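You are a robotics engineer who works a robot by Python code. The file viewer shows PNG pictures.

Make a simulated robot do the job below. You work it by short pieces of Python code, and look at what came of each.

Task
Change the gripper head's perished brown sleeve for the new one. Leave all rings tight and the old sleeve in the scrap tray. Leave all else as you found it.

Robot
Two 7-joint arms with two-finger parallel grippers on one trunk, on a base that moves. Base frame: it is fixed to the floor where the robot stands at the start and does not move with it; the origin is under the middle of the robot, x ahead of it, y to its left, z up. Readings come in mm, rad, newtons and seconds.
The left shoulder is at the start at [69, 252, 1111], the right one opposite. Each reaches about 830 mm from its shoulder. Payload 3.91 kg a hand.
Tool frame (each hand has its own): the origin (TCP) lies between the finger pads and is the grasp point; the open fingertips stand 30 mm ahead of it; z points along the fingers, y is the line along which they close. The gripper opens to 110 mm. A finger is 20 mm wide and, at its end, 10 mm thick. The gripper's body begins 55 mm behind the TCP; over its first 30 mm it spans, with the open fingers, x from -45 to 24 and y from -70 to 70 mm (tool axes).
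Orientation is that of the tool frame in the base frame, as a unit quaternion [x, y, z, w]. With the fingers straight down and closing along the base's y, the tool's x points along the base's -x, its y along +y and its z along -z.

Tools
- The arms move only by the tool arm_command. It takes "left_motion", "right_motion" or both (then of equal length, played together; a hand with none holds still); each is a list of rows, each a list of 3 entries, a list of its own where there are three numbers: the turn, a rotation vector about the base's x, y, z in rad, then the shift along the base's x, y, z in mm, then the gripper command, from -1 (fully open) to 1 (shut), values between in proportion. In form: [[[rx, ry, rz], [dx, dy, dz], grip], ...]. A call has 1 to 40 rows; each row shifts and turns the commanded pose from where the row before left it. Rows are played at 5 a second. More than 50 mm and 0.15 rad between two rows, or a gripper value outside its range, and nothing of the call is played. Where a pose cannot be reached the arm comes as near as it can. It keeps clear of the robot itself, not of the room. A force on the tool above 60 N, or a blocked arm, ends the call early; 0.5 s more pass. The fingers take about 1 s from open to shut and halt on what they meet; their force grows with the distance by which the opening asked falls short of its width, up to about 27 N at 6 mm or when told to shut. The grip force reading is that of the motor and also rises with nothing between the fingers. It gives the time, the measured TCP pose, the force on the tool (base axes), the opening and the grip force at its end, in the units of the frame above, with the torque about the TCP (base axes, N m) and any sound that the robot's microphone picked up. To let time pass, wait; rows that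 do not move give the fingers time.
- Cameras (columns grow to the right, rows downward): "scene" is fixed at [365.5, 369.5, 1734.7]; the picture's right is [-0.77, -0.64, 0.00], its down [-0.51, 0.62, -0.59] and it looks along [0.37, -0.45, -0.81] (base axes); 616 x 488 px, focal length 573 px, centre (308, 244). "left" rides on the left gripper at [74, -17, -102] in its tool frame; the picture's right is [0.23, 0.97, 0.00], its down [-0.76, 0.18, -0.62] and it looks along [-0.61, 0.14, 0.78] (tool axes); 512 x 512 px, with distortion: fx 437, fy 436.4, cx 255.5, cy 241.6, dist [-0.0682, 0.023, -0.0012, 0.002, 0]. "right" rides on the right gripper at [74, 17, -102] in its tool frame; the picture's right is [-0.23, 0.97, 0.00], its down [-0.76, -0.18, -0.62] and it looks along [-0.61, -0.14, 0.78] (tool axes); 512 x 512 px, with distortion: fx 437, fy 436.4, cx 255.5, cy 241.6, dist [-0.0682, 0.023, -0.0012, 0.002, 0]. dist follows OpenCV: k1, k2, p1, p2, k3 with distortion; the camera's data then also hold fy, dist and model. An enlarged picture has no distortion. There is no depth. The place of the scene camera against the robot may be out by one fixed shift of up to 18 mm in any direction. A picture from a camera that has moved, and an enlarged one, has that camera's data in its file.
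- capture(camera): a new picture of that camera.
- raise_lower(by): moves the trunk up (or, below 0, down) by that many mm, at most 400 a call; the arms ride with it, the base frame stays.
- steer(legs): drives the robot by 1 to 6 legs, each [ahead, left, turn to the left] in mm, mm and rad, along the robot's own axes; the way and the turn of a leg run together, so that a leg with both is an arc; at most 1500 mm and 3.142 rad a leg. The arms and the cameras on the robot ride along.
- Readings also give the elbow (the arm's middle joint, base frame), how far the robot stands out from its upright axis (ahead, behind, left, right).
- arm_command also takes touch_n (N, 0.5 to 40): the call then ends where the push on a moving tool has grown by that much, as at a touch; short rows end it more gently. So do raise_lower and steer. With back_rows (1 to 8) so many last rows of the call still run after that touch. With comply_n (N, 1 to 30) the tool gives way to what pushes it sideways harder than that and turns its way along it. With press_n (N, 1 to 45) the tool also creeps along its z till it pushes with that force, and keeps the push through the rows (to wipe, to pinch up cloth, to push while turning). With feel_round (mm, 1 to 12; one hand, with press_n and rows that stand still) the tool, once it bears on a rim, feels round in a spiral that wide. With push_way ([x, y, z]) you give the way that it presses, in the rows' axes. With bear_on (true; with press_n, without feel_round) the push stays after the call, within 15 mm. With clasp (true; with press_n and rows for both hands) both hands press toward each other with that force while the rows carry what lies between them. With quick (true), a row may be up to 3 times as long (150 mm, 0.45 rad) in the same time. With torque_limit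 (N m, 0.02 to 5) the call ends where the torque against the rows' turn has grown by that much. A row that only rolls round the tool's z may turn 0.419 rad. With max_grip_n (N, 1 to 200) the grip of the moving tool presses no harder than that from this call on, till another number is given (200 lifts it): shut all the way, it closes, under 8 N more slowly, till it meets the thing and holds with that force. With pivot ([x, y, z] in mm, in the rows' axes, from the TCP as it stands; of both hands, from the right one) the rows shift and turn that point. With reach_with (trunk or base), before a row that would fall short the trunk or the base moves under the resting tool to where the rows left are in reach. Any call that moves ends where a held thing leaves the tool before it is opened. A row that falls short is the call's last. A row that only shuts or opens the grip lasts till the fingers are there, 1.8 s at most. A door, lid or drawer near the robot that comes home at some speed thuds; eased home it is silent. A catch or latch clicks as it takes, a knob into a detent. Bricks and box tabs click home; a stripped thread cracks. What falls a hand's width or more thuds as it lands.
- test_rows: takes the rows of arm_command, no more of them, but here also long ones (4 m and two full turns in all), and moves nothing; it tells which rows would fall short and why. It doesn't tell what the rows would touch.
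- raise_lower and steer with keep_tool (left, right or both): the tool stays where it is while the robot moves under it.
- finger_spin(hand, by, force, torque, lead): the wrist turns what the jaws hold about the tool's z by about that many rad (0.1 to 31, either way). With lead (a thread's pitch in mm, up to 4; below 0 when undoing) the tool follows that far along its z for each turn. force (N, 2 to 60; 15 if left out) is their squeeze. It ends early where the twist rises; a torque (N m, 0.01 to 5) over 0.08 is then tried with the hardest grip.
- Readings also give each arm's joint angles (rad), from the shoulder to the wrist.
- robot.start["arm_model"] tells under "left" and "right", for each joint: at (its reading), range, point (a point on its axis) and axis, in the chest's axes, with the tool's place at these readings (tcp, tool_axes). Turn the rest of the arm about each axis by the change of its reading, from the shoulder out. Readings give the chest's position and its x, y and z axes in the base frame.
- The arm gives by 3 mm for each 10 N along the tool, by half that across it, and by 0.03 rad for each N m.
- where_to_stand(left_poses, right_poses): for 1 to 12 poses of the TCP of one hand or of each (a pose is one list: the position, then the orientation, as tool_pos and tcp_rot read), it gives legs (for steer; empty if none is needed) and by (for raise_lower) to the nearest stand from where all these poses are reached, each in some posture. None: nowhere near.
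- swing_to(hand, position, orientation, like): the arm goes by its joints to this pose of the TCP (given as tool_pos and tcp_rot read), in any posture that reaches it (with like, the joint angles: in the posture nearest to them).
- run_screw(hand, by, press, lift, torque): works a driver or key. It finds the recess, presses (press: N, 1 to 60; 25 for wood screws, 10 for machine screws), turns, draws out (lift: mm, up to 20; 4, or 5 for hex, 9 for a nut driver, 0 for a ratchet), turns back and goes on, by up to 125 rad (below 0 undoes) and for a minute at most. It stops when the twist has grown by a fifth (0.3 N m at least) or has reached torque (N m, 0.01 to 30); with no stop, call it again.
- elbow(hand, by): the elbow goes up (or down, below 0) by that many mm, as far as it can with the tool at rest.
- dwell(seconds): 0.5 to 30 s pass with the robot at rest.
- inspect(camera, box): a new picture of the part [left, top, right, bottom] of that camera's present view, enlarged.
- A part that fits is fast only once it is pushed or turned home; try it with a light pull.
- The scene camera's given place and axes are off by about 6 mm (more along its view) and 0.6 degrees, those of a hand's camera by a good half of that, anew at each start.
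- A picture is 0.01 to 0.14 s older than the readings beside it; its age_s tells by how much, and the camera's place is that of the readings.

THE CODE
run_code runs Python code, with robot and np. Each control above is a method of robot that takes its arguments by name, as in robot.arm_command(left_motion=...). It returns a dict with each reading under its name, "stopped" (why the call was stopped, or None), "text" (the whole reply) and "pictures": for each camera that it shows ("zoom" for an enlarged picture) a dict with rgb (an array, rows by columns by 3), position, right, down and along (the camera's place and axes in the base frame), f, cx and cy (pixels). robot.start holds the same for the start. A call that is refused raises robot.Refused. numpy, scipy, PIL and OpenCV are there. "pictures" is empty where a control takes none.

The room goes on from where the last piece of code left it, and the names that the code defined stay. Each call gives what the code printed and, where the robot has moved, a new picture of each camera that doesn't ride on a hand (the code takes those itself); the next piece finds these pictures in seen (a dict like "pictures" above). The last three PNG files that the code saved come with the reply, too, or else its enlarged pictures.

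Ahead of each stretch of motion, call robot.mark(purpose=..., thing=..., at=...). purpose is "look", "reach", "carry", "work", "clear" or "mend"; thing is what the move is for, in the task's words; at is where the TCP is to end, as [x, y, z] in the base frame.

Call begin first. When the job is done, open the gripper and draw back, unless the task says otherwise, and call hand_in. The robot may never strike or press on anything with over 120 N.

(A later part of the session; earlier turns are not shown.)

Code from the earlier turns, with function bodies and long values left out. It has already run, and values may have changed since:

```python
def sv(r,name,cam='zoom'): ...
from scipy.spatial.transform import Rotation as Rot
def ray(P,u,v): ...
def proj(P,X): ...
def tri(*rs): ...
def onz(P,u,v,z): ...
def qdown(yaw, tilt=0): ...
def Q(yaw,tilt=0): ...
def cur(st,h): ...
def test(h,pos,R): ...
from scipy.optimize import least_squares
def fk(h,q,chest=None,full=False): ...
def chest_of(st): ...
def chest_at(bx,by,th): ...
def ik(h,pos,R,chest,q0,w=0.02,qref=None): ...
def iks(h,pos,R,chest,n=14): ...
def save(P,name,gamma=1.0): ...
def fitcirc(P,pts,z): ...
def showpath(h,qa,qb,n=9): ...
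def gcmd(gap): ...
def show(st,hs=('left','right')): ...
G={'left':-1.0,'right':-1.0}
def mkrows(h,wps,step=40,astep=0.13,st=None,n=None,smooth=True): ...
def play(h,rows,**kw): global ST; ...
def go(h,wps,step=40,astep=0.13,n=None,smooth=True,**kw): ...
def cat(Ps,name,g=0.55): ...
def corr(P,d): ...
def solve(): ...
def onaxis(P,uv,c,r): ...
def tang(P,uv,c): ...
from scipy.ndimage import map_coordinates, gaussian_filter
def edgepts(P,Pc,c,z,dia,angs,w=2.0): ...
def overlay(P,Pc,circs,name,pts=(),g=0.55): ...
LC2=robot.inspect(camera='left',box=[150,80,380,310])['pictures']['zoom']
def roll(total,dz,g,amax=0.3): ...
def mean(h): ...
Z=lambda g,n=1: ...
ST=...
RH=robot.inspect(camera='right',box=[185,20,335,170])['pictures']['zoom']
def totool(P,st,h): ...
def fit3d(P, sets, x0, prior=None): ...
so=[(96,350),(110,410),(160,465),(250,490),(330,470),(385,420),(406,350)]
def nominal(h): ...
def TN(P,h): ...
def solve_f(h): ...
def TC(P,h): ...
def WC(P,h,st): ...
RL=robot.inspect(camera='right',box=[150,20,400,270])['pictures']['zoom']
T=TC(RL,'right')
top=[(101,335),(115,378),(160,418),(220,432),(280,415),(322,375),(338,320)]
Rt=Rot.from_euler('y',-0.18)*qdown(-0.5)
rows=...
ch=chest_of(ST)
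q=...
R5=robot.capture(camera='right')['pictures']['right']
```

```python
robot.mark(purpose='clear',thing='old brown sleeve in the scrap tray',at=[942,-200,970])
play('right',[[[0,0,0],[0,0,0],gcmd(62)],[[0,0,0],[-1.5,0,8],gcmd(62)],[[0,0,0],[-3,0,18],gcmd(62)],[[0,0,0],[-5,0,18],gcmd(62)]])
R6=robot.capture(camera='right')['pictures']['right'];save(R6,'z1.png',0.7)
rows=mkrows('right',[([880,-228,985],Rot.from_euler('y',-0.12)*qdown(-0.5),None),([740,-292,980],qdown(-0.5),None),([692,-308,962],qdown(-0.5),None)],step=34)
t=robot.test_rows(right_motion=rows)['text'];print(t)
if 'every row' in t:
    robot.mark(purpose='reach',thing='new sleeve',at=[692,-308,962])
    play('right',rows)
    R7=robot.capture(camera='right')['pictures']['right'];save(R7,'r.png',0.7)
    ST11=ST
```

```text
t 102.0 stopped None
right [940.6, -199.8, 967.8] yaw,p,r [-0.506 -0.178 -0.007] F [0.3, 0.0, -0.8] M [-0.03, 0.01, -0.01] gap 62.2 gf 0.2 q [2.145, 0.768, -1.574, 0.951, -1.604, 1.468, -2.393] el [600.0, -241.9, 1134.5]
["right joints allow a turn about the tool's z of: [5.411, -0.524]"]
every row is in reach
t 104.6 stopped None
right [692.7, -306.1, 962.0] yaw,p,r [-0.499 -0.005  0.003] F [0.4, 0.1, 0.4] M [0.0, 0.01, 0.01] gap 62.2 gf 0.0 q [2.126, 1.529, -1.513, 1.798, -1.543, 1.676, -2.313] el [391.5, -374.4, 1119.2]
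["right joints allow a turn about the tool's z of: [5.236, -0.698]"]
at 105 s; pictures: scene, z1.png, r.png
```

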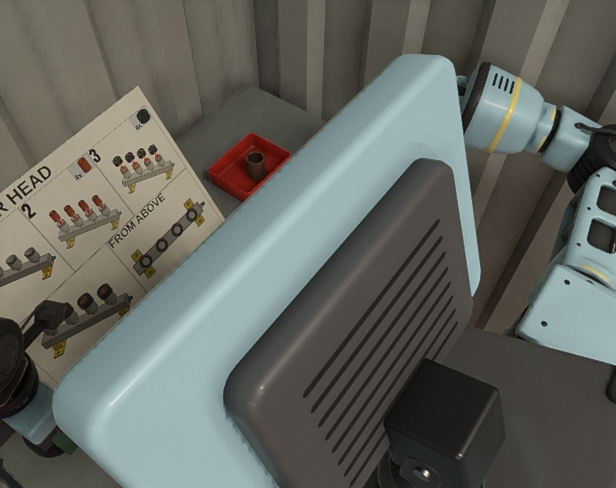

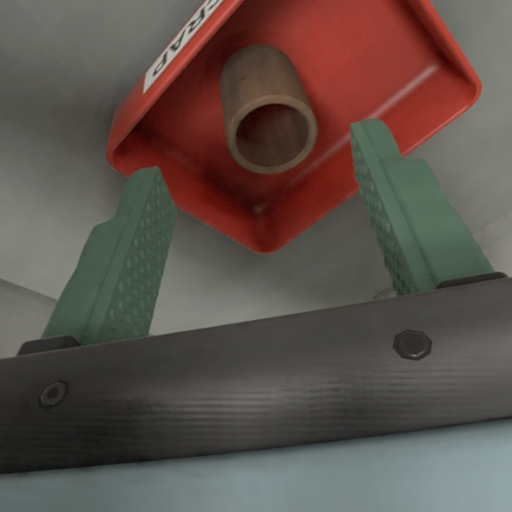

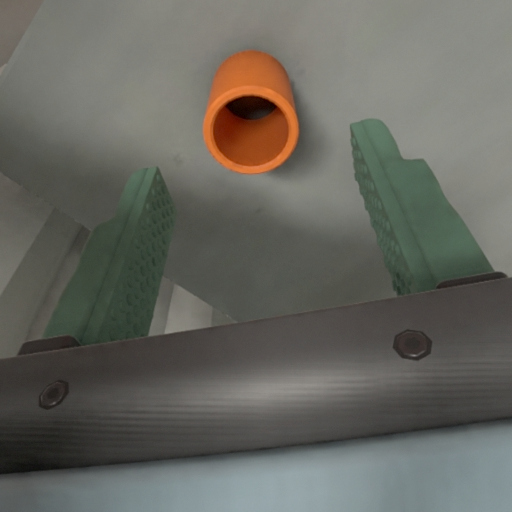

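```python
RM=robot.inspect(camera='right',box=[180,40,325,185])['pictures']['zoom'];save(RM,'z1.png',0.8)
W=WC(RM,'right',ST)
def orange_edge(P,c0,angs,r0,r1):
    a=np.asarray(P['rgb']).astype(float);m=gaussian_filter((a[...,0]-a[...,2])/(a[...,0]+a[...,2]+10),1);out=[]
    for t in np.radians(angs):
        rr=np.linspace(r0,r1,400);u=c0[0]+rr*np.cos(t);v=c0[1]+rr*np.sin(t)
        val=map_coordinates(m,[v,u],order=1);k=np.gradient(val).argmin();out.append((u[k],v[k]))
    return out
nt=orange_edge(RM,(252,320),range(10,171,16),100,200)
nb=orange_edge(RM,(252,170),range(200,341,14),80,170)
for z in (895,897,899,901): print(z,*fitcirc(W,nt,z))
for z in (847,849,851,853): print(z,*fitcirc(W,nb,z))
overlay(RM,W,[],'z1.png',nt+nb,0.9)
```

```text
895 [ 693.6 -309.8] 38.9 0.04
897 [ 692.9 -309.2] 38.5 0.04
899 [ 692.3 -308.6] 38.0 0.04
901 [ 691.6 -307.9] 37.5 0.04
847 [ 693.5 -309.7] 38.5 0.03
849 [ 693.  -309.2] 38.2 0.03
851 [ 692.5 -308.7] 37.8 0.03
853 [ 691.9 -308.2] 37.4 0.03
at 105 s; pictures: z1.png
```

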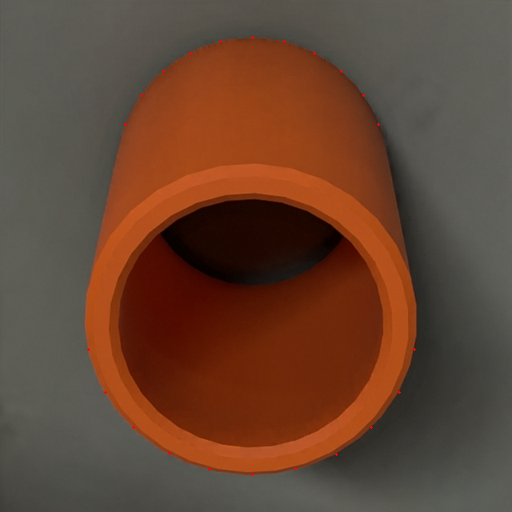

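```python
robot.mark(purpose='reach',thing='new sleeve',at=[692.4,-308.7,920])
go('right',[([692.4,-308.7,935],qdown(-0.5),None),([692.4,-308.7,920],qdown(-0.5),None)],step=12)
RN=robot.inspect(camera='right',box=[150,50,380,280])['pictures']['zoom']
T=TC(RN,'right');c0=proj(T,np.array([0,0,21.5]))[0]
nt=orange_edge(RN,c0,range(20,161,14),80,170)
for z in (19,21,23): print(z,*fitcirc(T,nt,z))
overlay(RN,T,[((0,0),21.5,38)],'z1.png',nt,0.9)
```

```text
t 105.9 stopped None
right [691.9, -309.3, 921.6] yaw,p,r [-0.499  0.003 -0.003] F [0.0, 0.0, 0.6] M [0.0, 0.0, 0.03] gap 62.2 gf 0.0 q [2.046, 1.536, -1.555, 1.798, -1.576, 1.566, -2.321] el [392.0, -378.1, 1113.1]
["right joints allow a turn about the tool's z of: [5.236, -0.524]"]
19 [1.2 0.8] 36.8 0.07
21 [-0.   0.6] 37.4 0.07
23 [-1.2  0.3] 38.0 0.07
at 106 s; pictures: scene, z1.png
```

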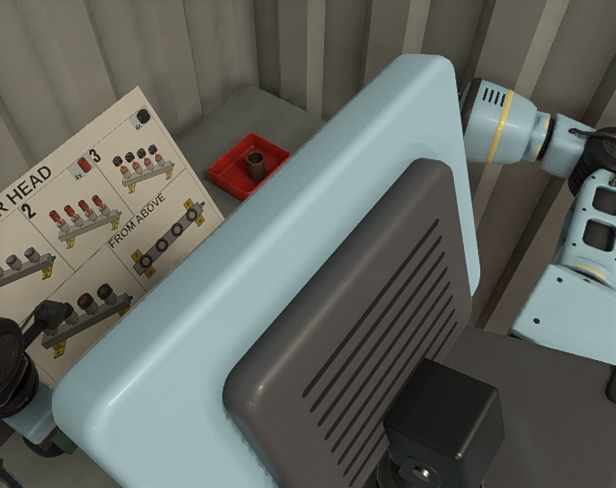

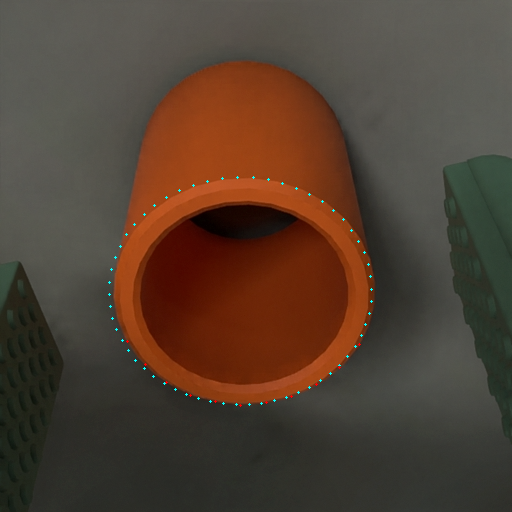

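```python
play('right',[[[0,0,0],[1.1,-0.3,-1.5],gcmd(48)]]+Z(1.0,3));mean('right')
RO=robot.inspect(camera='right',box=[150,50,380,280])['pictures']['zoom'];T=TC(RO,'right')
nt=orange_edge(RO,c0,range(20,161,14),80,170)
for z in (19,21,23): print(z,*fitcirc(T,nt,z))
overlay(RO,T,[((0,0),21.5,38)],'z1.png',nt,0.9)
rows=mkrows('right',[([692.5,-308,950],None,None),([705,-240,1035],None,None),([730,-110,1088],None,None),([760,80,1092],None,None),([768.8,137.8,1084],qdown(-0.5),None),([768.8,137.8,1064],None,None)],step=34)
print(len(rows),robot.test_rows(right_motion=rows)['text'])
```

```text
t 106.9 stopped None
right [691.7, -310.3, 918.9] yaw,p,r [-0.499  0.003 -0.003] F [-0.2, 0.8, 0.0] M [0.01, 0.0, 0.0] gap 36.7 gf 27.3 q [2.04, 1.532, -1.555, 1.794, -1.578, 1.56, -2.323] el [393.3, -374.8, 1114.7]
["right joints allow a turn about the tool's z of: [5.236, -0.524]"]
['right_mean force: [-0.18, 0.0, -0.09]']
19 [1.  0.1] 37.2 0.06
21 [-0.2 -0.2] 37.8 0.06
23 [-1.4 -0.5] 38.5 0.06
19 every row is in reach
at 107 s; pictures: scene, z1.png
```

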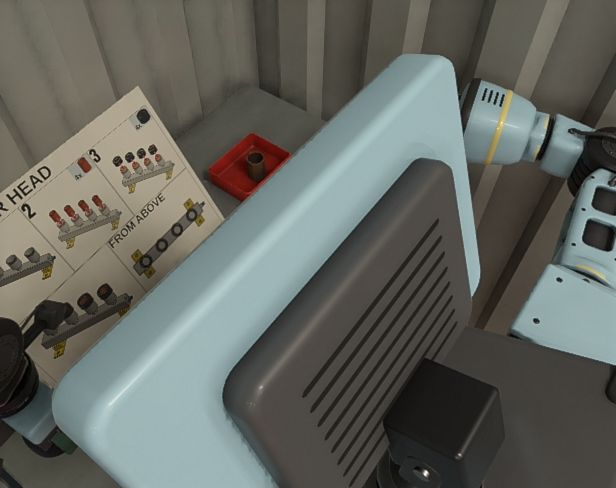

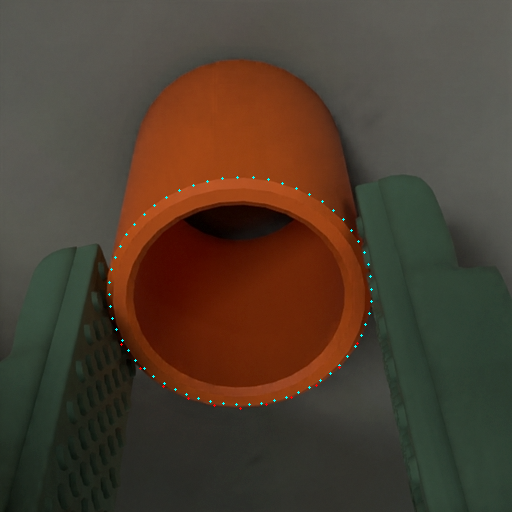

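```python
robot.mark(purpose='carry',thing='new sleeve into the empty cup',at=[768.8,137.8,1010])
play('right',rows);ST12=ST
RP=robot.inspect(camera='right',box=[150,20,380,250])['pictures']['zoom'];save(RP,'z1.png',0.7)
RQ=robot.inspect(camera='right',box=[190,30,330,170])['pictures']['zoom'];save(RQ,'z2.png',0.7)
```

```text
t 111.1 stopped None
right [770.6, 138.4, 1064.4] yaw,p,r [-0.499  0.006  0.01 ] F [0.4, 0.0, -0.2] M [0.02, -0.03, 0.01] gap 36.7 gf 27.0 q [2.334, 0.412, -1.504, 1.552, -1.326, 1.738, -1.415] el [643.2, -139.5, 1194.1]
["right joints allow a turn about the tool's z of: [4.712, -1.571]"]
at 111 s; pictures: scene, z1.png, z2.png
```

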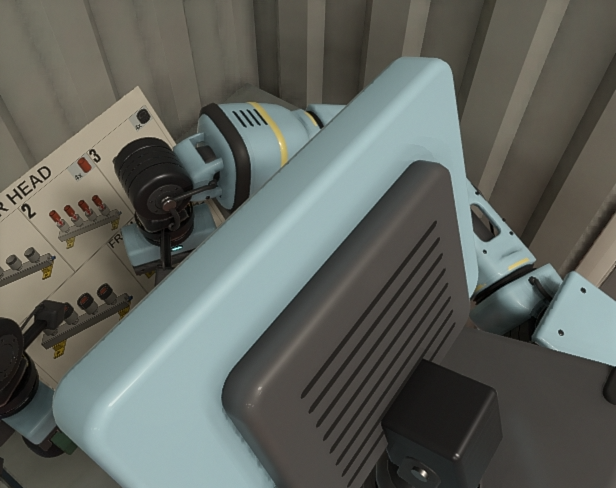

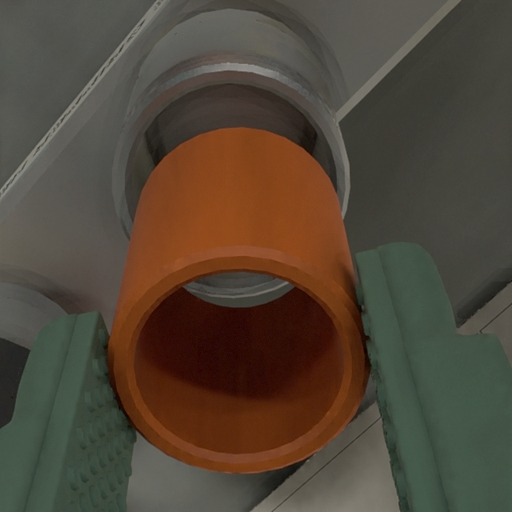

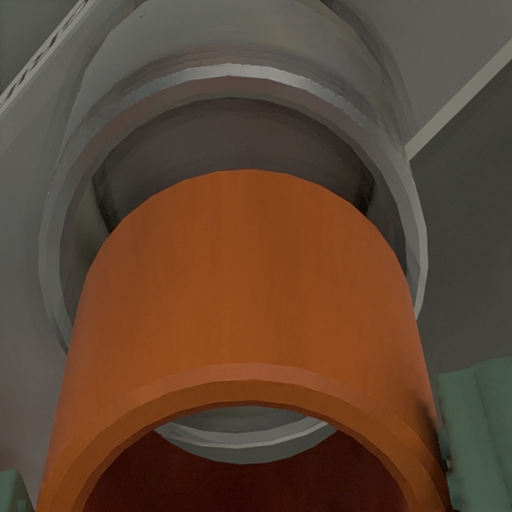

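```python
T=TC(RQ,'right')
cout=[(47,240),(65,180),(105,130),(165,90),(230,76),(300,89),(365,135),(408,205),(420,265),(240,448)]
cin=[(60,250),(78,185),(118,137),(172,103),(232,90),(295,103),(355,146),(396,210),(408,265),(240,432)]
for z in (84,86,88,90): print(z,'co',*fitcirc(T,cout,z),'ci',*fitcirc(T,cin,z))
nb=orange_edge(RQ,(250,330),range(205,336,10),120,200)
for z in (68,69.5,71): print(z,*fitcirc(T,nb,z))
overlay(RQ,T,[],'z1.png',nb+cout+cin,0.7)
T2=TC(RL,'right');
c2=[(133,140),(143,95),(175,53),(222,38),(270,53),(303,90),(318,135)]
for z in (106,108,110): print('earlier',z,*fitcirc(T2,c2,z))
```

```text
84 co [ 2.1 -1.1] 44.8 0.18 ci [ 2.4 -1. ] 41.3 0.17
86 co [ 1.4 -1.3] 45.3 0.18 ci [ 1.7 -1.2] 41.8 0.17
88 co [ 0.6 -1.5] 45.8 0.18 ci [ 0.9 -1.4] 42.2 0.17
90 co [-0.1 -1.7] 46.3 0.19 ci [ 0.2 -1.5] 42.7 0.17
68 [0.5 0. ] 38.3 0.04
69.5 [-0.1 -0.1] 38.7 0.04
71 [-0.8 -0.3] 39.0 0.04
earlier 106 [2.4 1.9] 42.4 0.39
earlier 108 [1.7 1.7] 42.8 0.39
earlier 110 [1.  1.6] 43.2 0.4
at 111 s; pictures: z1.png
```

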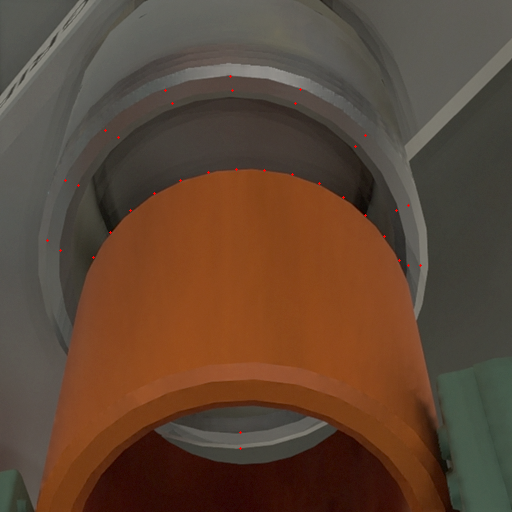

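```python
rows=[[[0,0,0],[-0.9,-0.3,-4],1.0],[[0,0,0],[-0.8,-0.3,-5],1.0]]+[[[0,0,0],[0,0,-5],1.0]]*8+[[[0,0,0],[0,0,-2],1.0]]*5
play('right',rows,touch_n=4.0)
RR=robot.inspect(camera='right',box=[150,50,380,280])['pictures']['zoom'];save(RR,'z1.png',0.7);ST13=ST
```

```text
t 114.5 stopped stopped in row 14 (right hand): the force on the tool changed by as much as was asked; the commanded pose now lies on the row's line, as far along as the tool got
right [767.7, 136.9, 1011.5] yaw,p,r [-0.499  0.001  0.002] F [-0.3, -0.2, 0.6] M [0.0, 0.03, 0.0] gap 36.7 gf 27.1 q [2.285, 0.438, -1.581, 1.627, -1.379, 1.637, -1.391] el [642.8, -150.0, 1175.3]
["right joints allow a turn about the tool's z of: [4.887, -1.571]", "stopped in row 14 (right hand): the force on the tool changed by as much as was asked; the commanded pose now lies on the row's line, as far along as the tool got"]
at 114 s; pictures: scene, z1.png
```

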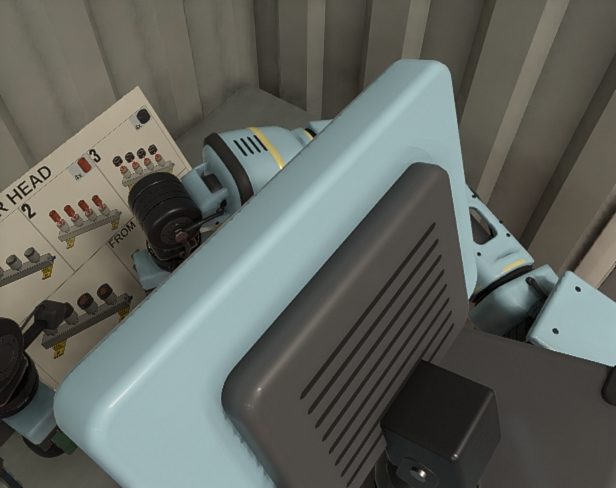

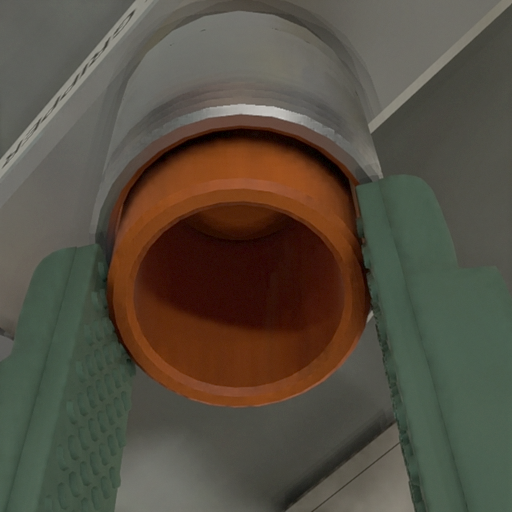

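```python
robot.mark(purpose='clear',thing='new sleeve',at=[768,137,1062])
play('right',[[[0,0,0],[0,0,0],gcmd(60)]]+[[[0,0,0],[0,0,d],gcmd(60)] for d in (6,14,18,13)])
RS=robot.inspect(camera='right',box=[185,20,335,170])['pictures']['zoom'];save(RS,'z1.png',0.6);ST14=ST
T=TC(RS,'right');c0=proj(T,np.array([0,0,73.]))[0]
nt=orange_edge(RS,c0,range(20,161,14),100,200)
for z in (70,72,74): print(z,*fitcirc(T,nt,z),'| old',*fitcirc(TC(RH,'right'),so,z))
cat([RH,RS],'z1.png',0.6)
```

```text
t 116.1 stopped None
right [768.8, 137.1, 1061.2] yaw,p,r [-0.499  0.001  0.002] F [0.1, -0.7, 0.9] M [-0.02, 0.0, 0.03] gap 60.0 gf 0.0 q [2.354, 0.419, -1.527, 1.569, -1.316, 1.721, -1.408] el [642.0, -138.7, 1199.4]
["right joints allow a turn about the tool's z of: [4.712, -1.571]"]
70 [-5.1 -2.3] 32.7 1.88 | old [-0.3  0.4] 37.9 0.14
72 [-6.  -2.6] 33.1 1.9 | old [-1.2  0.2] 38.4 0.14
74 [-6.9 -2.8] 33.5 1.93 | old [-2.  0.] 38.8 0.14
at 116 s; pictures: scene, z1.png
```

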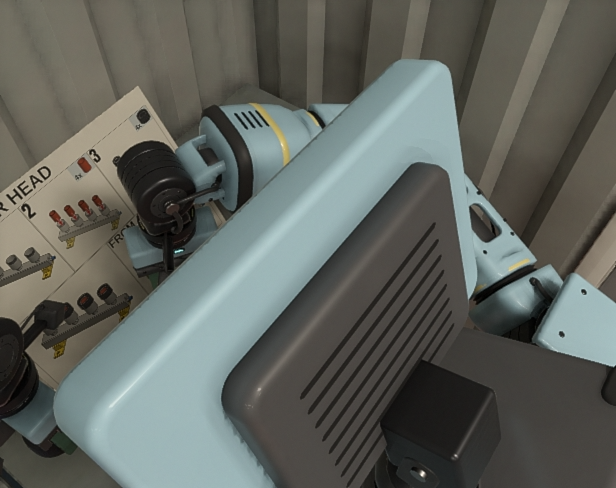

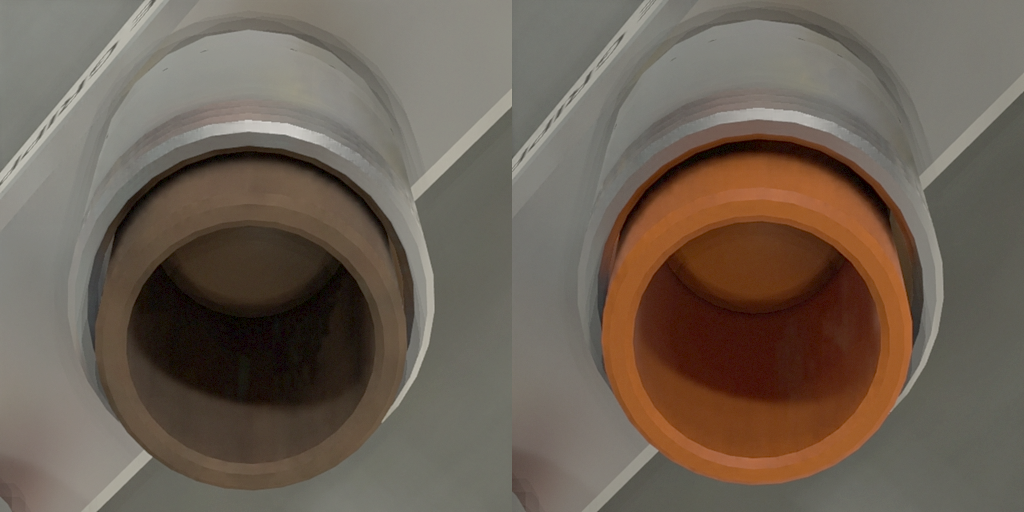

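```python
rr=mkrows('right',[([760,95,1085],None,None),([700,-110,1105],qdown(-0.3),None)],step=36)
lr=mkrows('left',[([764,175,1074],qdown(1.73),None),([768.3,137.5,1064],qdown(1.73),None),([768.3,137.5,1046],None,None)],step=30)
lrows=Z(1.0,3)+lr; rrows=rr+Z(G['right'],len(lrows)-len(rr))
t=robot.test_rows(left_motion=lrows,right_motion=rrows)['text'];print(t,len(lrows))
if 'every row' in t:
    robot.mark(purpose='carry',thing='ring back onto its cup',at=[768.3,137.5,1017])
    ST=robot.arm_command(left_motion=lrows,right_motion=rrows);show(ST);ST15=ST
    LE=robot.inspect(camera='left',box=[140,40,390,290])['pictures']['zoom'];save(LE,'z1.png',0.55)
    L7=robot.capture(camera='left')['pictures']['left'];save(L7,'l.png',0.7)
```

```text
every row is in reach 14
t 119.4 stopped None
left [766.9, 135.3, 1046.0] yaw,p,r [ 1.721 -0.002 -0.004] F [0.3, 0.3, -1.0] M [-0.03, -0.05, -0.01] gap 56.2 gf 26.7 q [2.361, -0.113, -1.578, 1.101, 1.84, -1.658, 2.892] el [618.4, 405.6, 1199.1]
right [699.4, -109.4, 1105.3] yaw,p,r [-0.297  0.    -0.   ] F [-0.2, 0.4, -0.6] M [0.04, -0.01, 0.0] gap 60.0 gf 0.0 q [2.519, 1.107, -1.527, 1.916, -1.222, 1.908, -1.909] el [506.9, -320.6, 1184.7]
["left joints allow a turn about the tool's z of: [5.76, -0.175]", "right joints allow a turn about the tool's z of: [4.887, -1.047]"]
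at 119 s; pictures: scene, z1.png, l.png
```

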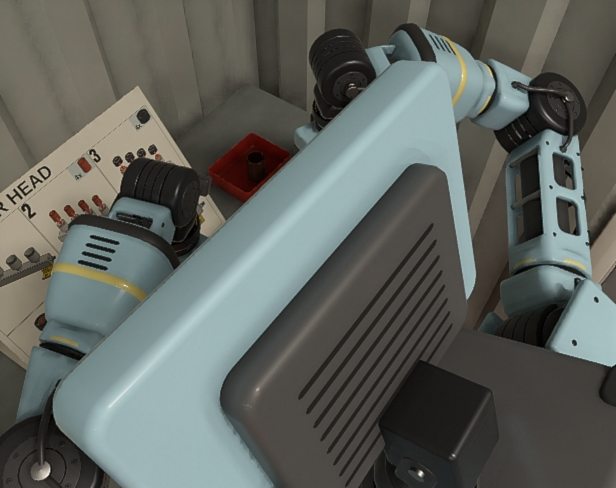

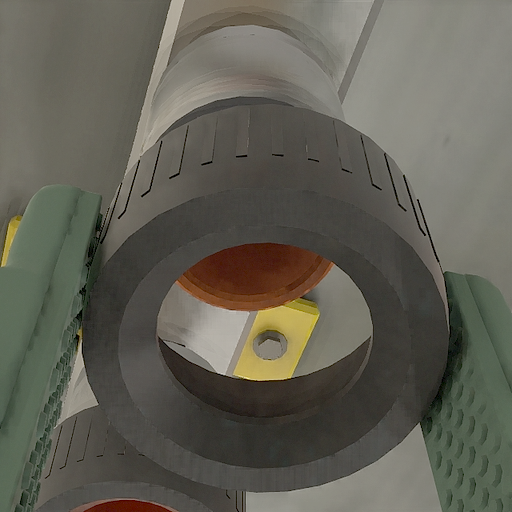

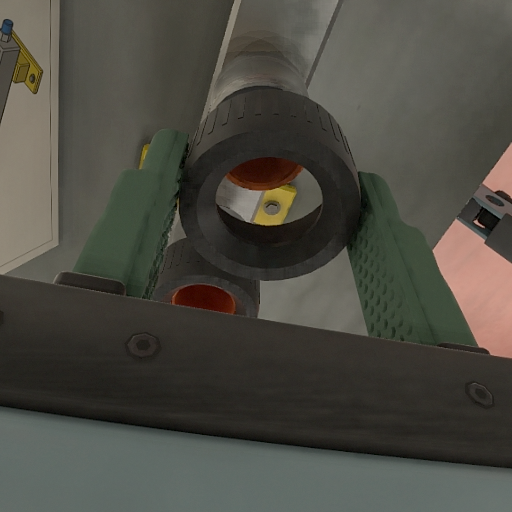

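```python
T=TC(LE,'left');c0=proj(T,np.array([0,0,57.3]))[0];print(c0)
nt=orange_edge(LE,c0,range(35,140,10),60,110)
def fitc_fixed(P,pts,z,d_):
    X=np.array([onz(P,u,v,z) for u,v in pts])[:,:2]
    s=least_squares(lambda c:np.linalg.norm(X-c,axis=1)-d_/2,[0,0]);return s.x.round(2),round(float(np.std(s.fun)),2)
for z in (56,57.3,58.5): print(z,*fitcirc(T,nt,z),fitc_fixed(T,nt,z,38.2))
cupb=[(153,88),(170,60),(200,38),(245,26),(290,36),(320,60),(338,90)]
print('cup bottom',[fitcirc(T,cupb,z) for z in (110,113)])
rim=[(200,107),(225,99),(250,97),(275,99),(297,107)]
print('cup rim',[fitc_fixed(T,rim,z,45.5) for z in (66.5,67.6,69)])
ringt=[(82,330),(90,385),(130,442),(190,480),(262,492),(340,477),(400,437),(438,385),(450,330),(270,186)]
ringb=[(265,103),(200,115),(335,120),(150,146),(385,152)]
print('ring',fit3d(T,[(ringt,54.7,0),(ringb,57.3,29)],[0,0,8,0,0]))
overlay(LE,T,[((0,0),57.3,38.2),((0,0),67.6,45.5),((0,0),113,47)],'z1.png',nt+cupb+rim+ringt+ringb)
```

```text
[261.67591164 211.40150198]
56 [-3.8 -1.9] 36.8 0.72 (array([-3.01, -2.33]), 0.71)
57.3 [-4.4 -1.7] 37.1 0.73 (array([-3.81, -2.09]), 0.71)
58.5 [-5.  -1.6] 37.4 0.74 (array([-4.54, -1.87]), 0.72)
cup bottom [(array([-4.7, -2.1]), np.float64(47.9), np.float64(0.09)), (array([-5.8, -1.8]), np.float64(48.6), np.float64(0.09))]
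cup rim [(array([-4.35, -1.58]), 0.05), (array([-4.7 , -1.48]), 0.06), (array([-5.16, -1.37]), 0.06)]
ring (array([-8.730e-01, -5.100e-02,  9.339e+00,  2.000e-03, -2.200e-02]), 0.18)
at 119 s; pictures: z1.png
```

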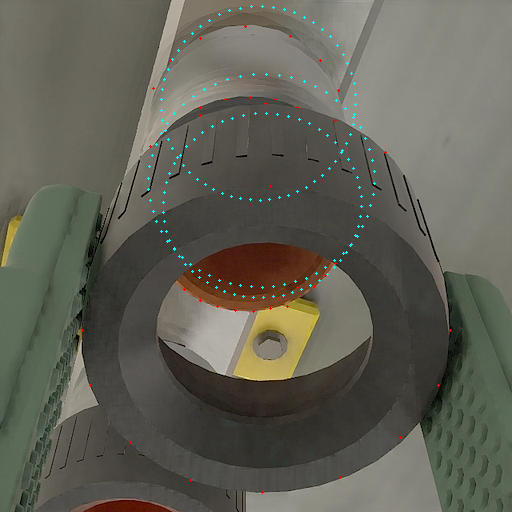

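```python
rows=[[[0,0,0],[0.7,1.3,-4],1.0],[[0,0,0],[0.6,1.2,-5],1.0]]+[[[0,0,0],[0,0,-4],1.0]]*4+[[[0,0,0],[0,0,-1.5],1.0]]*6
play('left',rows,touch_n=3.0);ST16=ST
LF=robot.inspect(camera='left',box=[140,40,390,290])['pictures']['zoom'];save(LF,'z1.png',0.55)
```

```text
t 121.9 stopped stopped in row 10 (left hand): the force on the tool changed by as much as was asked; the commanded pose now lies on the row's line, as far along as the tool got
left [768.2, 139.6, 1015.6] yaw,p,r [ 1.719e+00 -2.000e-03 -1.000e-03] F [-4.5, 1.6, -2.2] M [-0.04, -0.08, 0.01] gap 55.9 gf 26.6 q [2.311, -0.094, -1.599, 1.141, 1.803, -1.618, 2.904] el [627.5, 410.7, 1181.2]
["left joints allow a turn about the tool's z of: [5.934, -0.175]", "stopped in row 10 (left hand): the force on the tool changed by as much as was asked; the commanded pose now lies on the row's line, as far along as the tool got"]
at 122 s; pictures: scene, z1.png
```

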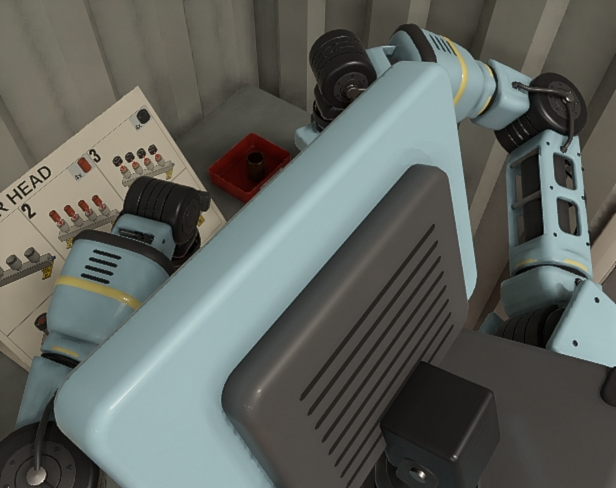

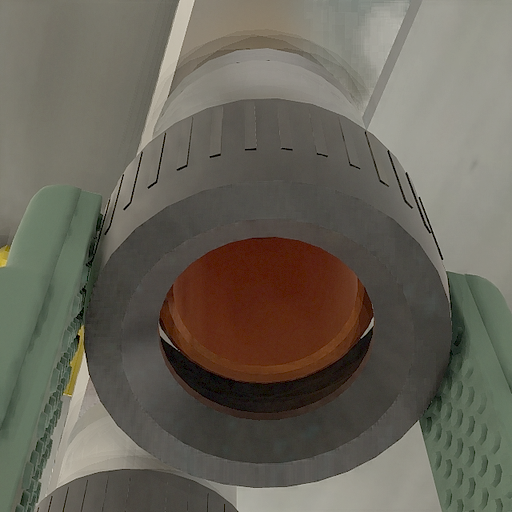

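```python
T=TC(LF,'left')
ringt=[(85,325),(93,380),(133,437),(192,476),(265,487),(342,473),(402,433),(441,380),(452,325),(272,181)]
ringb=[(268,98),(203,110),(338,115),(152,141),(388,148)]
f_=fit3d(T,[(ringt,54.7,0),(ringb,57.3,29)],[0,0,8,0,0]);print(f_)
robot.mark(purpose='work',thing='ring, screwed down',at=[768,138.5,1006])
rows=[[[0,0,0],[-0.6,0.2,-1.2],1.0]]+roll(-1.5,-0.72,1.0,0.2)+Z(1.0,2)
play('left',rows,torque_limit=0.35);mean('left')
LG=robot.inspect(camera='left',box=[140,40,390,290])['pictures']['zoom'];save(LG,'z1.png',0.55)
```

```text
(array([-2.500e-01,  2.340e-01,  9.798e+00,  4.000e-03, -1.900e-02]), 0.18)
t 124.5 stopped None
left [768.4, 138.9, 1016.3] yaw,p,r [ 0.229  0.004 -0.002] F [-0.5, -3.6, -0.5] M [0.0, -0.01, 0.05] gap 55.9 gf 26.8 q [2.246, -0.096, -1.52, 1.138, 1.717, -1.672, 1.415] el [630.0, 409.7, 1169.6]
["left joints allow a turn about the tool's z of: [4.363, -1.571]"]
['left_mean force: [-0.29, -3.8, -0.71]']
at 125 s; pictures: scene, z1.png
```

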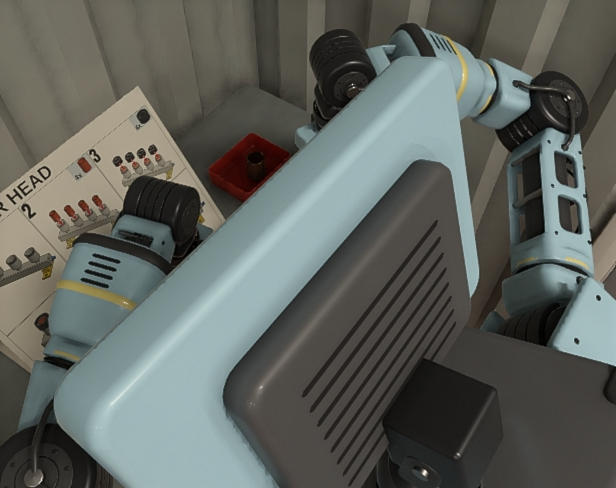

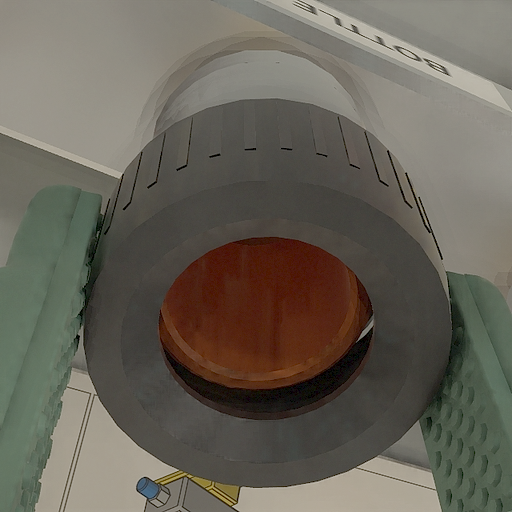

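```python
rows=roll(-4.15,-2.1,1.0,0.3)+Z(1.0,2)
rows[0][1][1]=-0.5
t=robot.test_rows(left_motion=rows)['text'];print(t)
if 'every row' in t:
    play('left',rows,torque_limit=0.35);mean('left')
    LH=robot.inspect(camera='left',box=[140,40,390,290])['pictures']['zoom'];save(LH,'z1.png',0.55)
```

```text
every row is in reach
t 128.0 stopped None
left [768.1, 139.0, 1012.5] yaw,p,r [ 2.358  0.    -0.   ] F [-4.9, 1.2, -2.7] M [-0.01, -0.06, 0.03] gap 55.9 gf 26.2 q [2.192, -0.105, -1.415, 1.143, 1.613, -1.749, -2.724] el [630.2, 409.7, 1147.9]
["left joints allow a turn about the tool's z of: [0.175, -5.76]"]
['left_mean force: [-4.63, -0.13, -3.11]']
at 128 s; pictures: scene, z1.png
```

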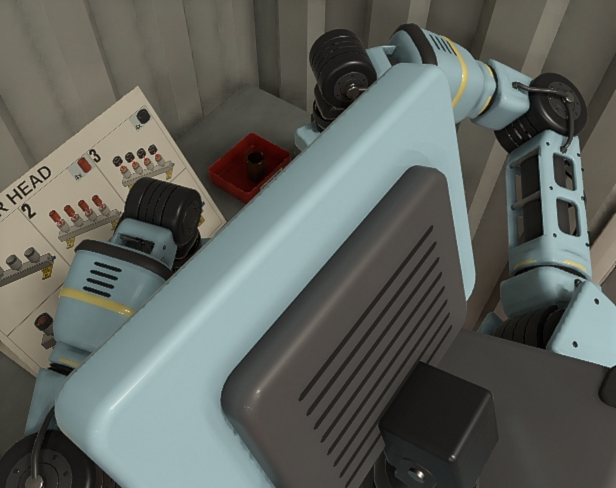

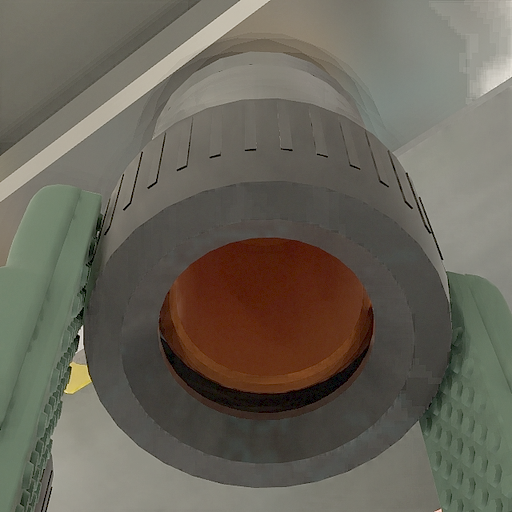

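```python
def stroke(back,fwd,shift,tl=0.35):
    go_=gcmd(68)
    rb=roll(back,shift[2],go_,0.4)
    for r in rb: r[1][0]=shift[0]/len(rb); r[1][1]=shift[1]/len(rb)
    rows=Z(go_,1)+rb+Z(1.0,2)
    t=robot.test_rows(left_motion=rows)['text']
    if 'every row' not in t: print(t);return
    play('left',rows);mean('left')
    if ST['stopped'] or not 53<ST['left_finger_gap']<59: return
    play('left',roll(-fwd,-fwd*3/(2*np.pi),1.0,0.3)+Z(1.0,2),torque_limit=tl);mean('left')
stroke(5.55,5.55,(-0.6,0,-9.3))
LI=robot.inspect(camera='left',box=[140,60,390,310])['pictures']['zoom'];save(LI,'z1.png',0.55)
```

```text
t 133.2 stopped None
left [768.9, 139.0, 1003.9] yaw,p,r [ 1.63e+00  1.00e-03 -1.00e-03] F [-3.5, 0.5, 0.4] M [-0.03, -0.05, -0.02] gap 55.2 gf 26.9 q [2.246, -0.093, -1.527, 1.154, 1.71, -1.66, 2.827] el [629.7, 411.8, 1161.2]
["left joints allow a turn about the tool's z of: [5.76, -0.175]"]
['left_mean force: [-3.4, 0.23, -0.07]']
t 137.7 stopped None
left [768.7, 138.2, 1001.1] yaw,p,r [ 2.358 -0.003 -0.003] F [-4.5, 0.1, -0.3] M [-0.02, -0.05, 0.05] gap 55.2 gf 26.8 q [2.162, -0.096, -1.424, 1.161, 1.592, -1.726, -2.721] el [630.1, 411.8, 1140.2]
["left joints allow a turn about the tool's z of: [0.175, -5.76]"]
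['left_mean force: [-4.62, 0.68, 0.3]']
at 138 s; pictures: scene, z1.png
```

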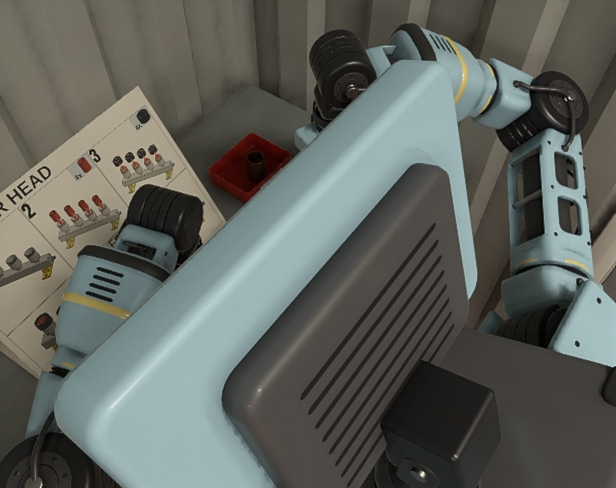

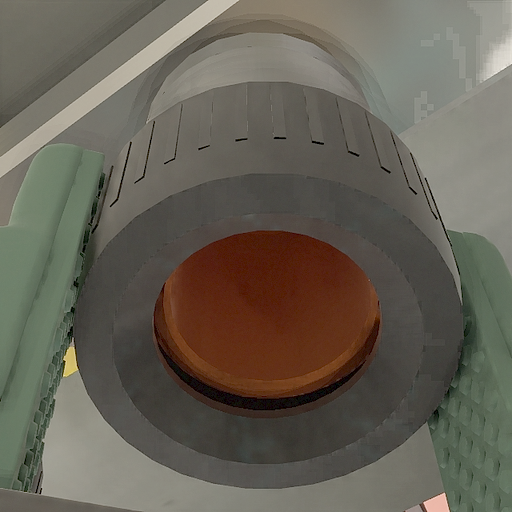

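```python
stroke(5.55,5.55,(-0.7,0,0))
LJ=robot.inspect(camera='left',box=[140,60,390,310])['pictures']['zoom'];save(LJ,'z1.png',0.55)
```

```text
t 142.9 stopped None
left [768.3, 140.0, 1003.1] yaw,p,r [ 1.63e+00  1.00e-03 -1.00e-03] F [-1.9, 2.7, 0.0] M [-0.06, 0.04, 0.0] gap 55.6 gf 26.7 q [2.215, -0.093, -1.478, 1.155, 1.662, -1.696, 2.831] el [632.5, 411.8, 1147.5]
["left joints allow a turn about the tool's z of: [5.76, -0.175]"]
['left_mean force: [-2.16, 1.56, -0.17]']
t 147.4 stopped None
left [767.2, 138.8, 998.6] yaw,p,r [2.356e+00 2.000e-03 1.000e-03] F [-4.0, -1.6, 0.6] M [0.18, 0.11, 0.01] gap 55.6 gf 26.6 q [2.182, -0.096, -1.428, 1.161, 1.609, -1.731, -2.719] el [632.2, 410.0, 1137.0]
["left joints allow a turn about the tool's z of: [0.175, -5.76]"]
['left_mean force: [-4.5, -0.97, -0.62]']
at 147 s; pictures: scene, z1.png
```

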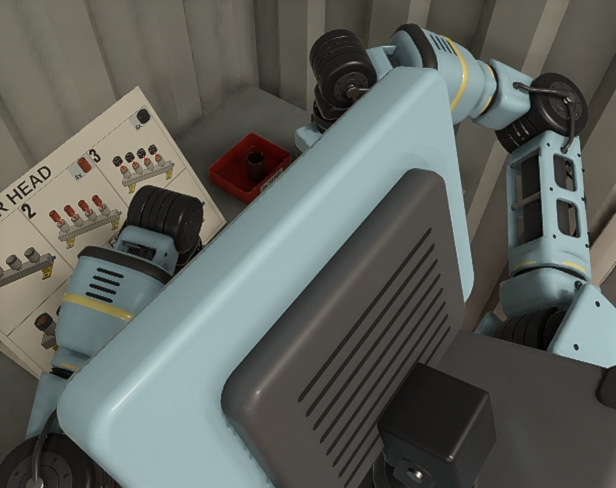

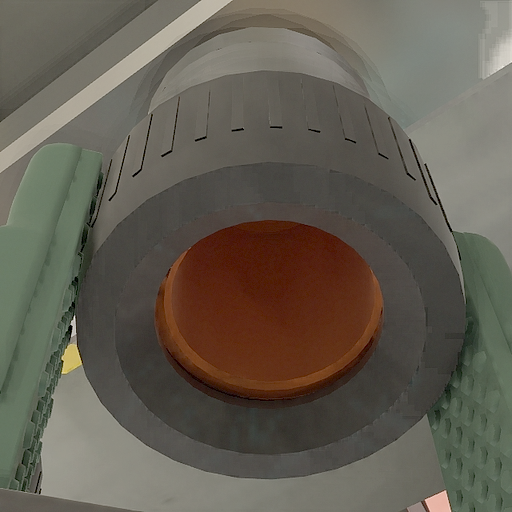

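```python
go_=gcmd(68)
rb=roll(4.6,-0.5,go_,0.4);rb[1][1][0]=-0.5
play('left',Z(go_,1)+rb+Z(1.0,2));mean('left')
y0=(cur(ST,'left')[1]*qdown(0).inv()).as_euler('zyx')[0]
k=3/(2*np.pi)
rows=[[[0,0,-a],[0,0,-a*k],1.0] for a in [0.12,0.25,0.3,0.3,0.25,0.2,0.15,0.1]+[0.05]*22]
play('left',rows,torque_limit=0.4)
y1=(cur(ST,'left')[1]*qdown(0).inv()).as_euler('zyx')[0];print('turned',y0-y1)
LK=robot.inspect(camera='left',box=[150,80,380,310])['pictures']['zoom'];cat([LC2,LK],'z1.png')
```

```text
t 152.2 stopped None
left [769.6, 138.7, 1000.5] yaw,p,r [ 0.677 -0.001 -0.002] F [-0.2, -1.8, 0.5] M [0.06, -0.18, 0.05] gap 55.9 gf 26.7 q [2.239, -0.093, -1.497, 1.154, 1.686, -1.684, 1.876] el [630.9, 414.5, 1151.4]
["left joints allow a turn about the tool's z of: [4.887, -1.047]"]
['left_mean force: [0.36, -0.42, -0.08]']
t 159.4 stopped stopped in row 25 (left hand): the torque grew by the amount asked; the commanded pose is now the measured one
left [766.6, 138.3, 998.2] yaw,p,r [-1.796  0.003 -0.002] F [0.8, -0.1, 0.3] M [-0.06, -0.23, -0.14] gap 55.9 gf 27.0 q [2.194, -0.099, -1.445, 1.154, 1.625, -1.717, -0.59] el [630.3, 410.0, 1140.6]
["left joints allow a turn about the tool's z of: [2.269, -3.491]", 'stopped in row 25 (left hand): the torque grew by the amount asked; the commanded pose is now the measured one']
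turned 2.4731991261990687
at 159 s; pictures: scene, z1.png
```

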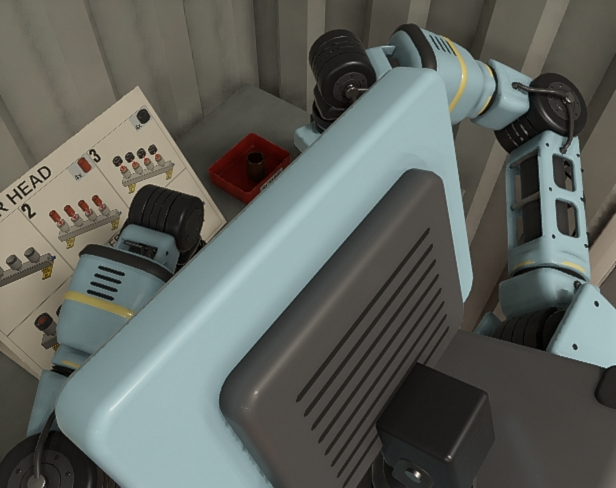

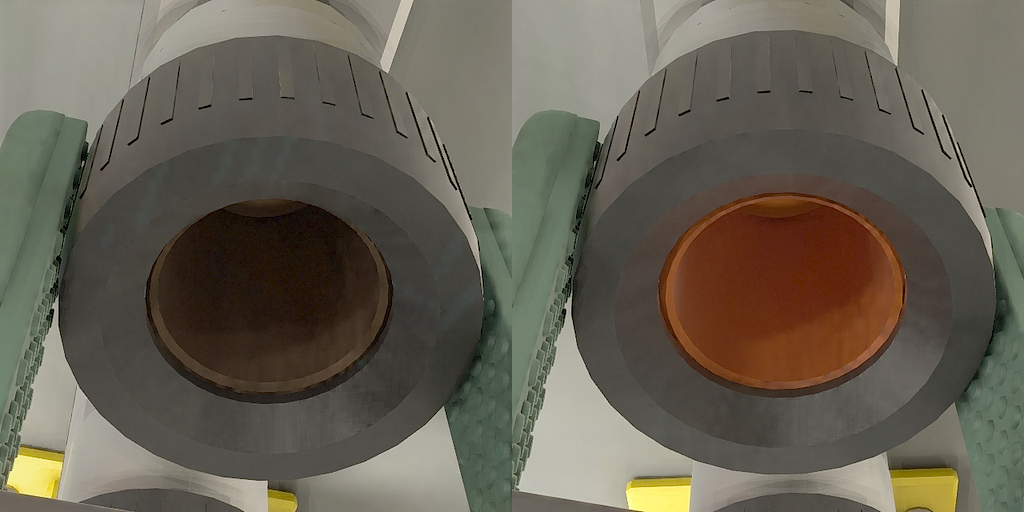

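```python
play('left',[[[0,0,-0.015],[0,0,0],1.0]]*4+Z(1.0,2),torque_limit=1.0)
y2=(cur(ST,'left')[1]*qdown(0).inv()).as_euler('zyx')[0];print('turned',y1-y2)
LL=robot.inspect(camera='left',box=[150,80,380,310])['pictures']['zoom'];cat([LK,LL],'z1.png')
```

```text
t 161.1 stopped None
left [766.5, 138.3, 998.2] yaw,p,r [-1.832  0.003 -0.002] F [0.2, 0.4, 0.0] M [-0.06, 0.16, 0.47] gap 55.9 gf 26.8 q [2.192, -0.101, -1.443, 1.154, 1.623, -1.719, -0.627] el [630.3, 410.0, 1140.6]
["left joints allow a turn about the tool's z of: [2.269, -3.665]"]
turned 0.03561490348740781
at 161 s; pictures: scene, z1.png
```

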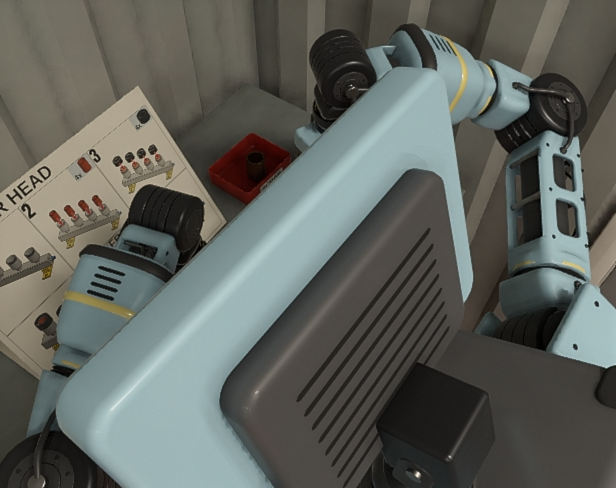

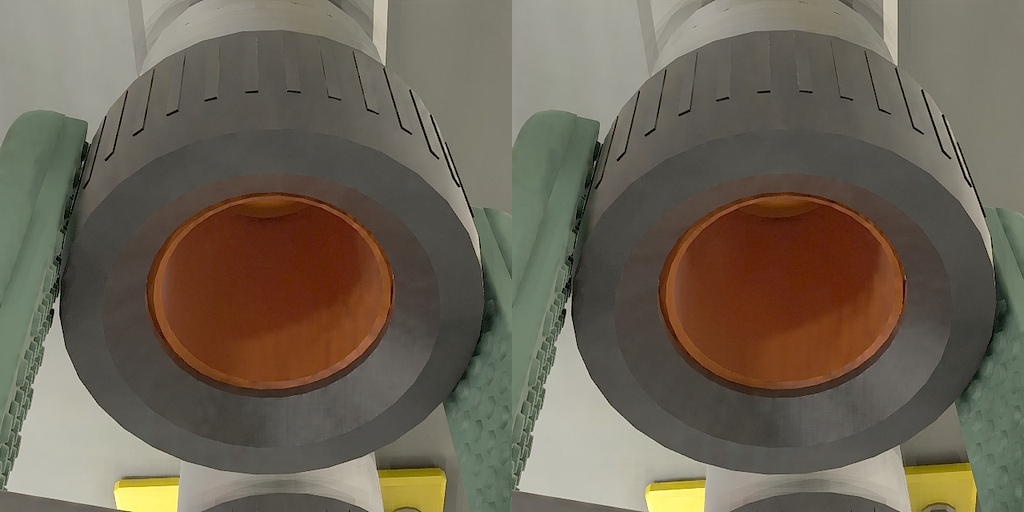

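```python
play('left',[[[0,0,-0.015],[0,0,0],1.0]]*5+Z(1.0,2),torque_limit=0.35)
y3=(cur(ST,'left')[1]*qdown(0).inv()).as_euler('zyx')[0];print('turned',y2-y3)
LM=robot.inspect(camera='left',box=[150,80,380,310])['pictures']['zoom'];cat([LL,LM],'z1.png')
```

```text
t 162.6 stopped None
left [766.4, 138.4, 998.2] yaw,p,r [-1.909e+00  2.000e-03 -1.000e-03] F [-0.5, 0.0, -0.2] M [0.04, -0.01, 0.47] gap 55.9 gf 27.0 q [2.19, -0.101, -1.44, 1.155, 1.62, -1.723, -0.702] el [632.5, 412.0, 1141.7]
["left joints allow a turn about the tool's z of: [2.269, -3.665]"]
turned 0.07721483767244552
at 163 s; pictures: scene, z1.png
```

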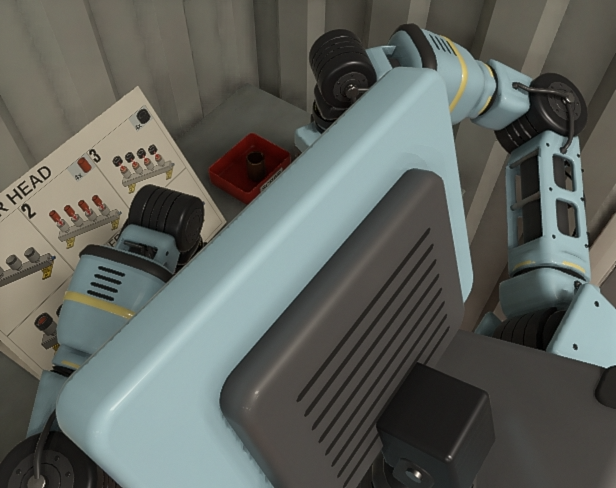

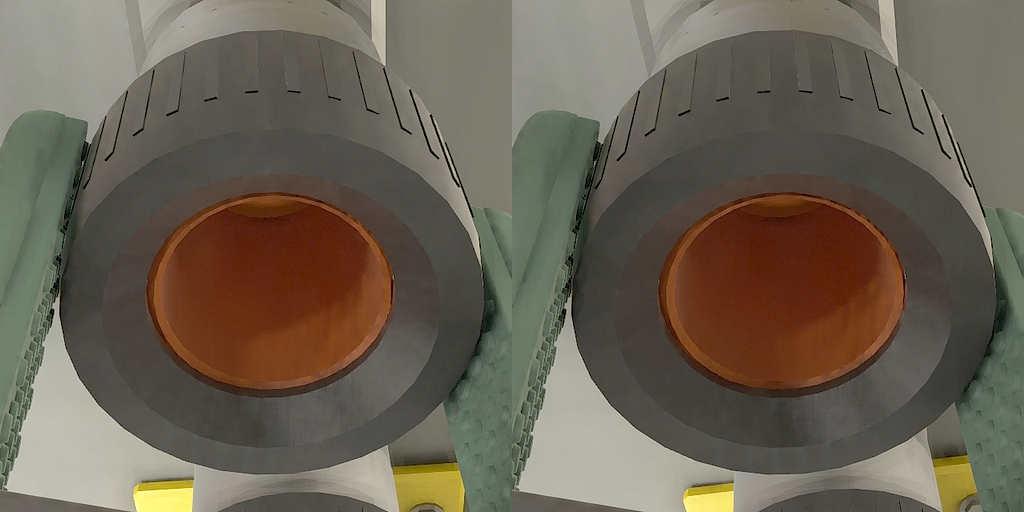

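```python
play('left',[[[0,0,-0.02],[0,0,-0.01],1.0]]*9+Z(1.0,2),torque_limit=0.3)
y4=(cur(ST,'left')[1]*qdown(0).inv()).as_euler('zyx')[0];print('turned',y3-y4)
LN=robot.inspect(camera='left',box=[150,80,380,310])['pictures']['zoom'];cat([LM,LN],'z1.png');print(ST['text'])
```

```text
t 166.9 stopped None
left [767.4, 139.2, 999.0] yaw,p,r [-2.09e+00  3.00e-03 -2.00e-03] F [-0.9, 0.2, -0.6] M [0.02, -0.18, 0.38] gap 55.9 gf 27.2 q [2.183, -0.099, -1.431, 1.155, 1.611, -1.728, -0.883] el [634.4, 412.4, 1136.3]
["left joints allow a turn about the tool's z of: [2.094, -3.84]"]
turned 0.18090479954008165
t: 166.9
left_tool_pos: [767.4, 139.2, 999.0]
left_tcp_rot: [0.865, 0.502, -0.002, 0.0]
left_wrist_force: [-0.9, 0.2, -0.6]
left_mean force: [-0.33, -0.02, 0.06]
left_moment: [0.02, -0.18, 0.38]
left_finger_gap: 55.9
left_finger_force: 27.2
left_joint angles: [2.183, -0.099, -1.431, 1.155, 1.611, -1.728, -0.883]
left_elbow: [634.4, 412.4, 1136.3]
right_tool_pos: [699.8, -108.0, 1106.1]
right_tcp_rot: [0.148, 0.989, 0.0, -0.001]
right_wrist_force: [0.1, -0.1, 0.0]
right_mean force: [0.03, 0.24, -0.45]
right_moment: [-0.01, -0.03, -0.02]
right_finger_gap: 60.0
right_finger_force: 0.0
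right_joint angles: [2.566, 1.101, -1.56, 1.911, -1.206, 1.904, -1.913]
right_elbow: [508.6, -320.1, 1184.7]
left joints allow a turn about the tool's z of: [2.094, -3.84]
trunk travel left (down, up): [-368.0, 147.0]
robot x, y, heading: [247.9, 196.9, 0.055]
stands out: [576.0, 302.0, 312.0, 603.0]
chest position: [300.1, 201.6, 1112.1]
chest axes: [[0.8686, 0.0508, -0.4929], [-0.0584, 0.9983, 0.0], [0.4921, 0.0288, 0.8701]]
at 167 s; pictures: scene, z1.png
```

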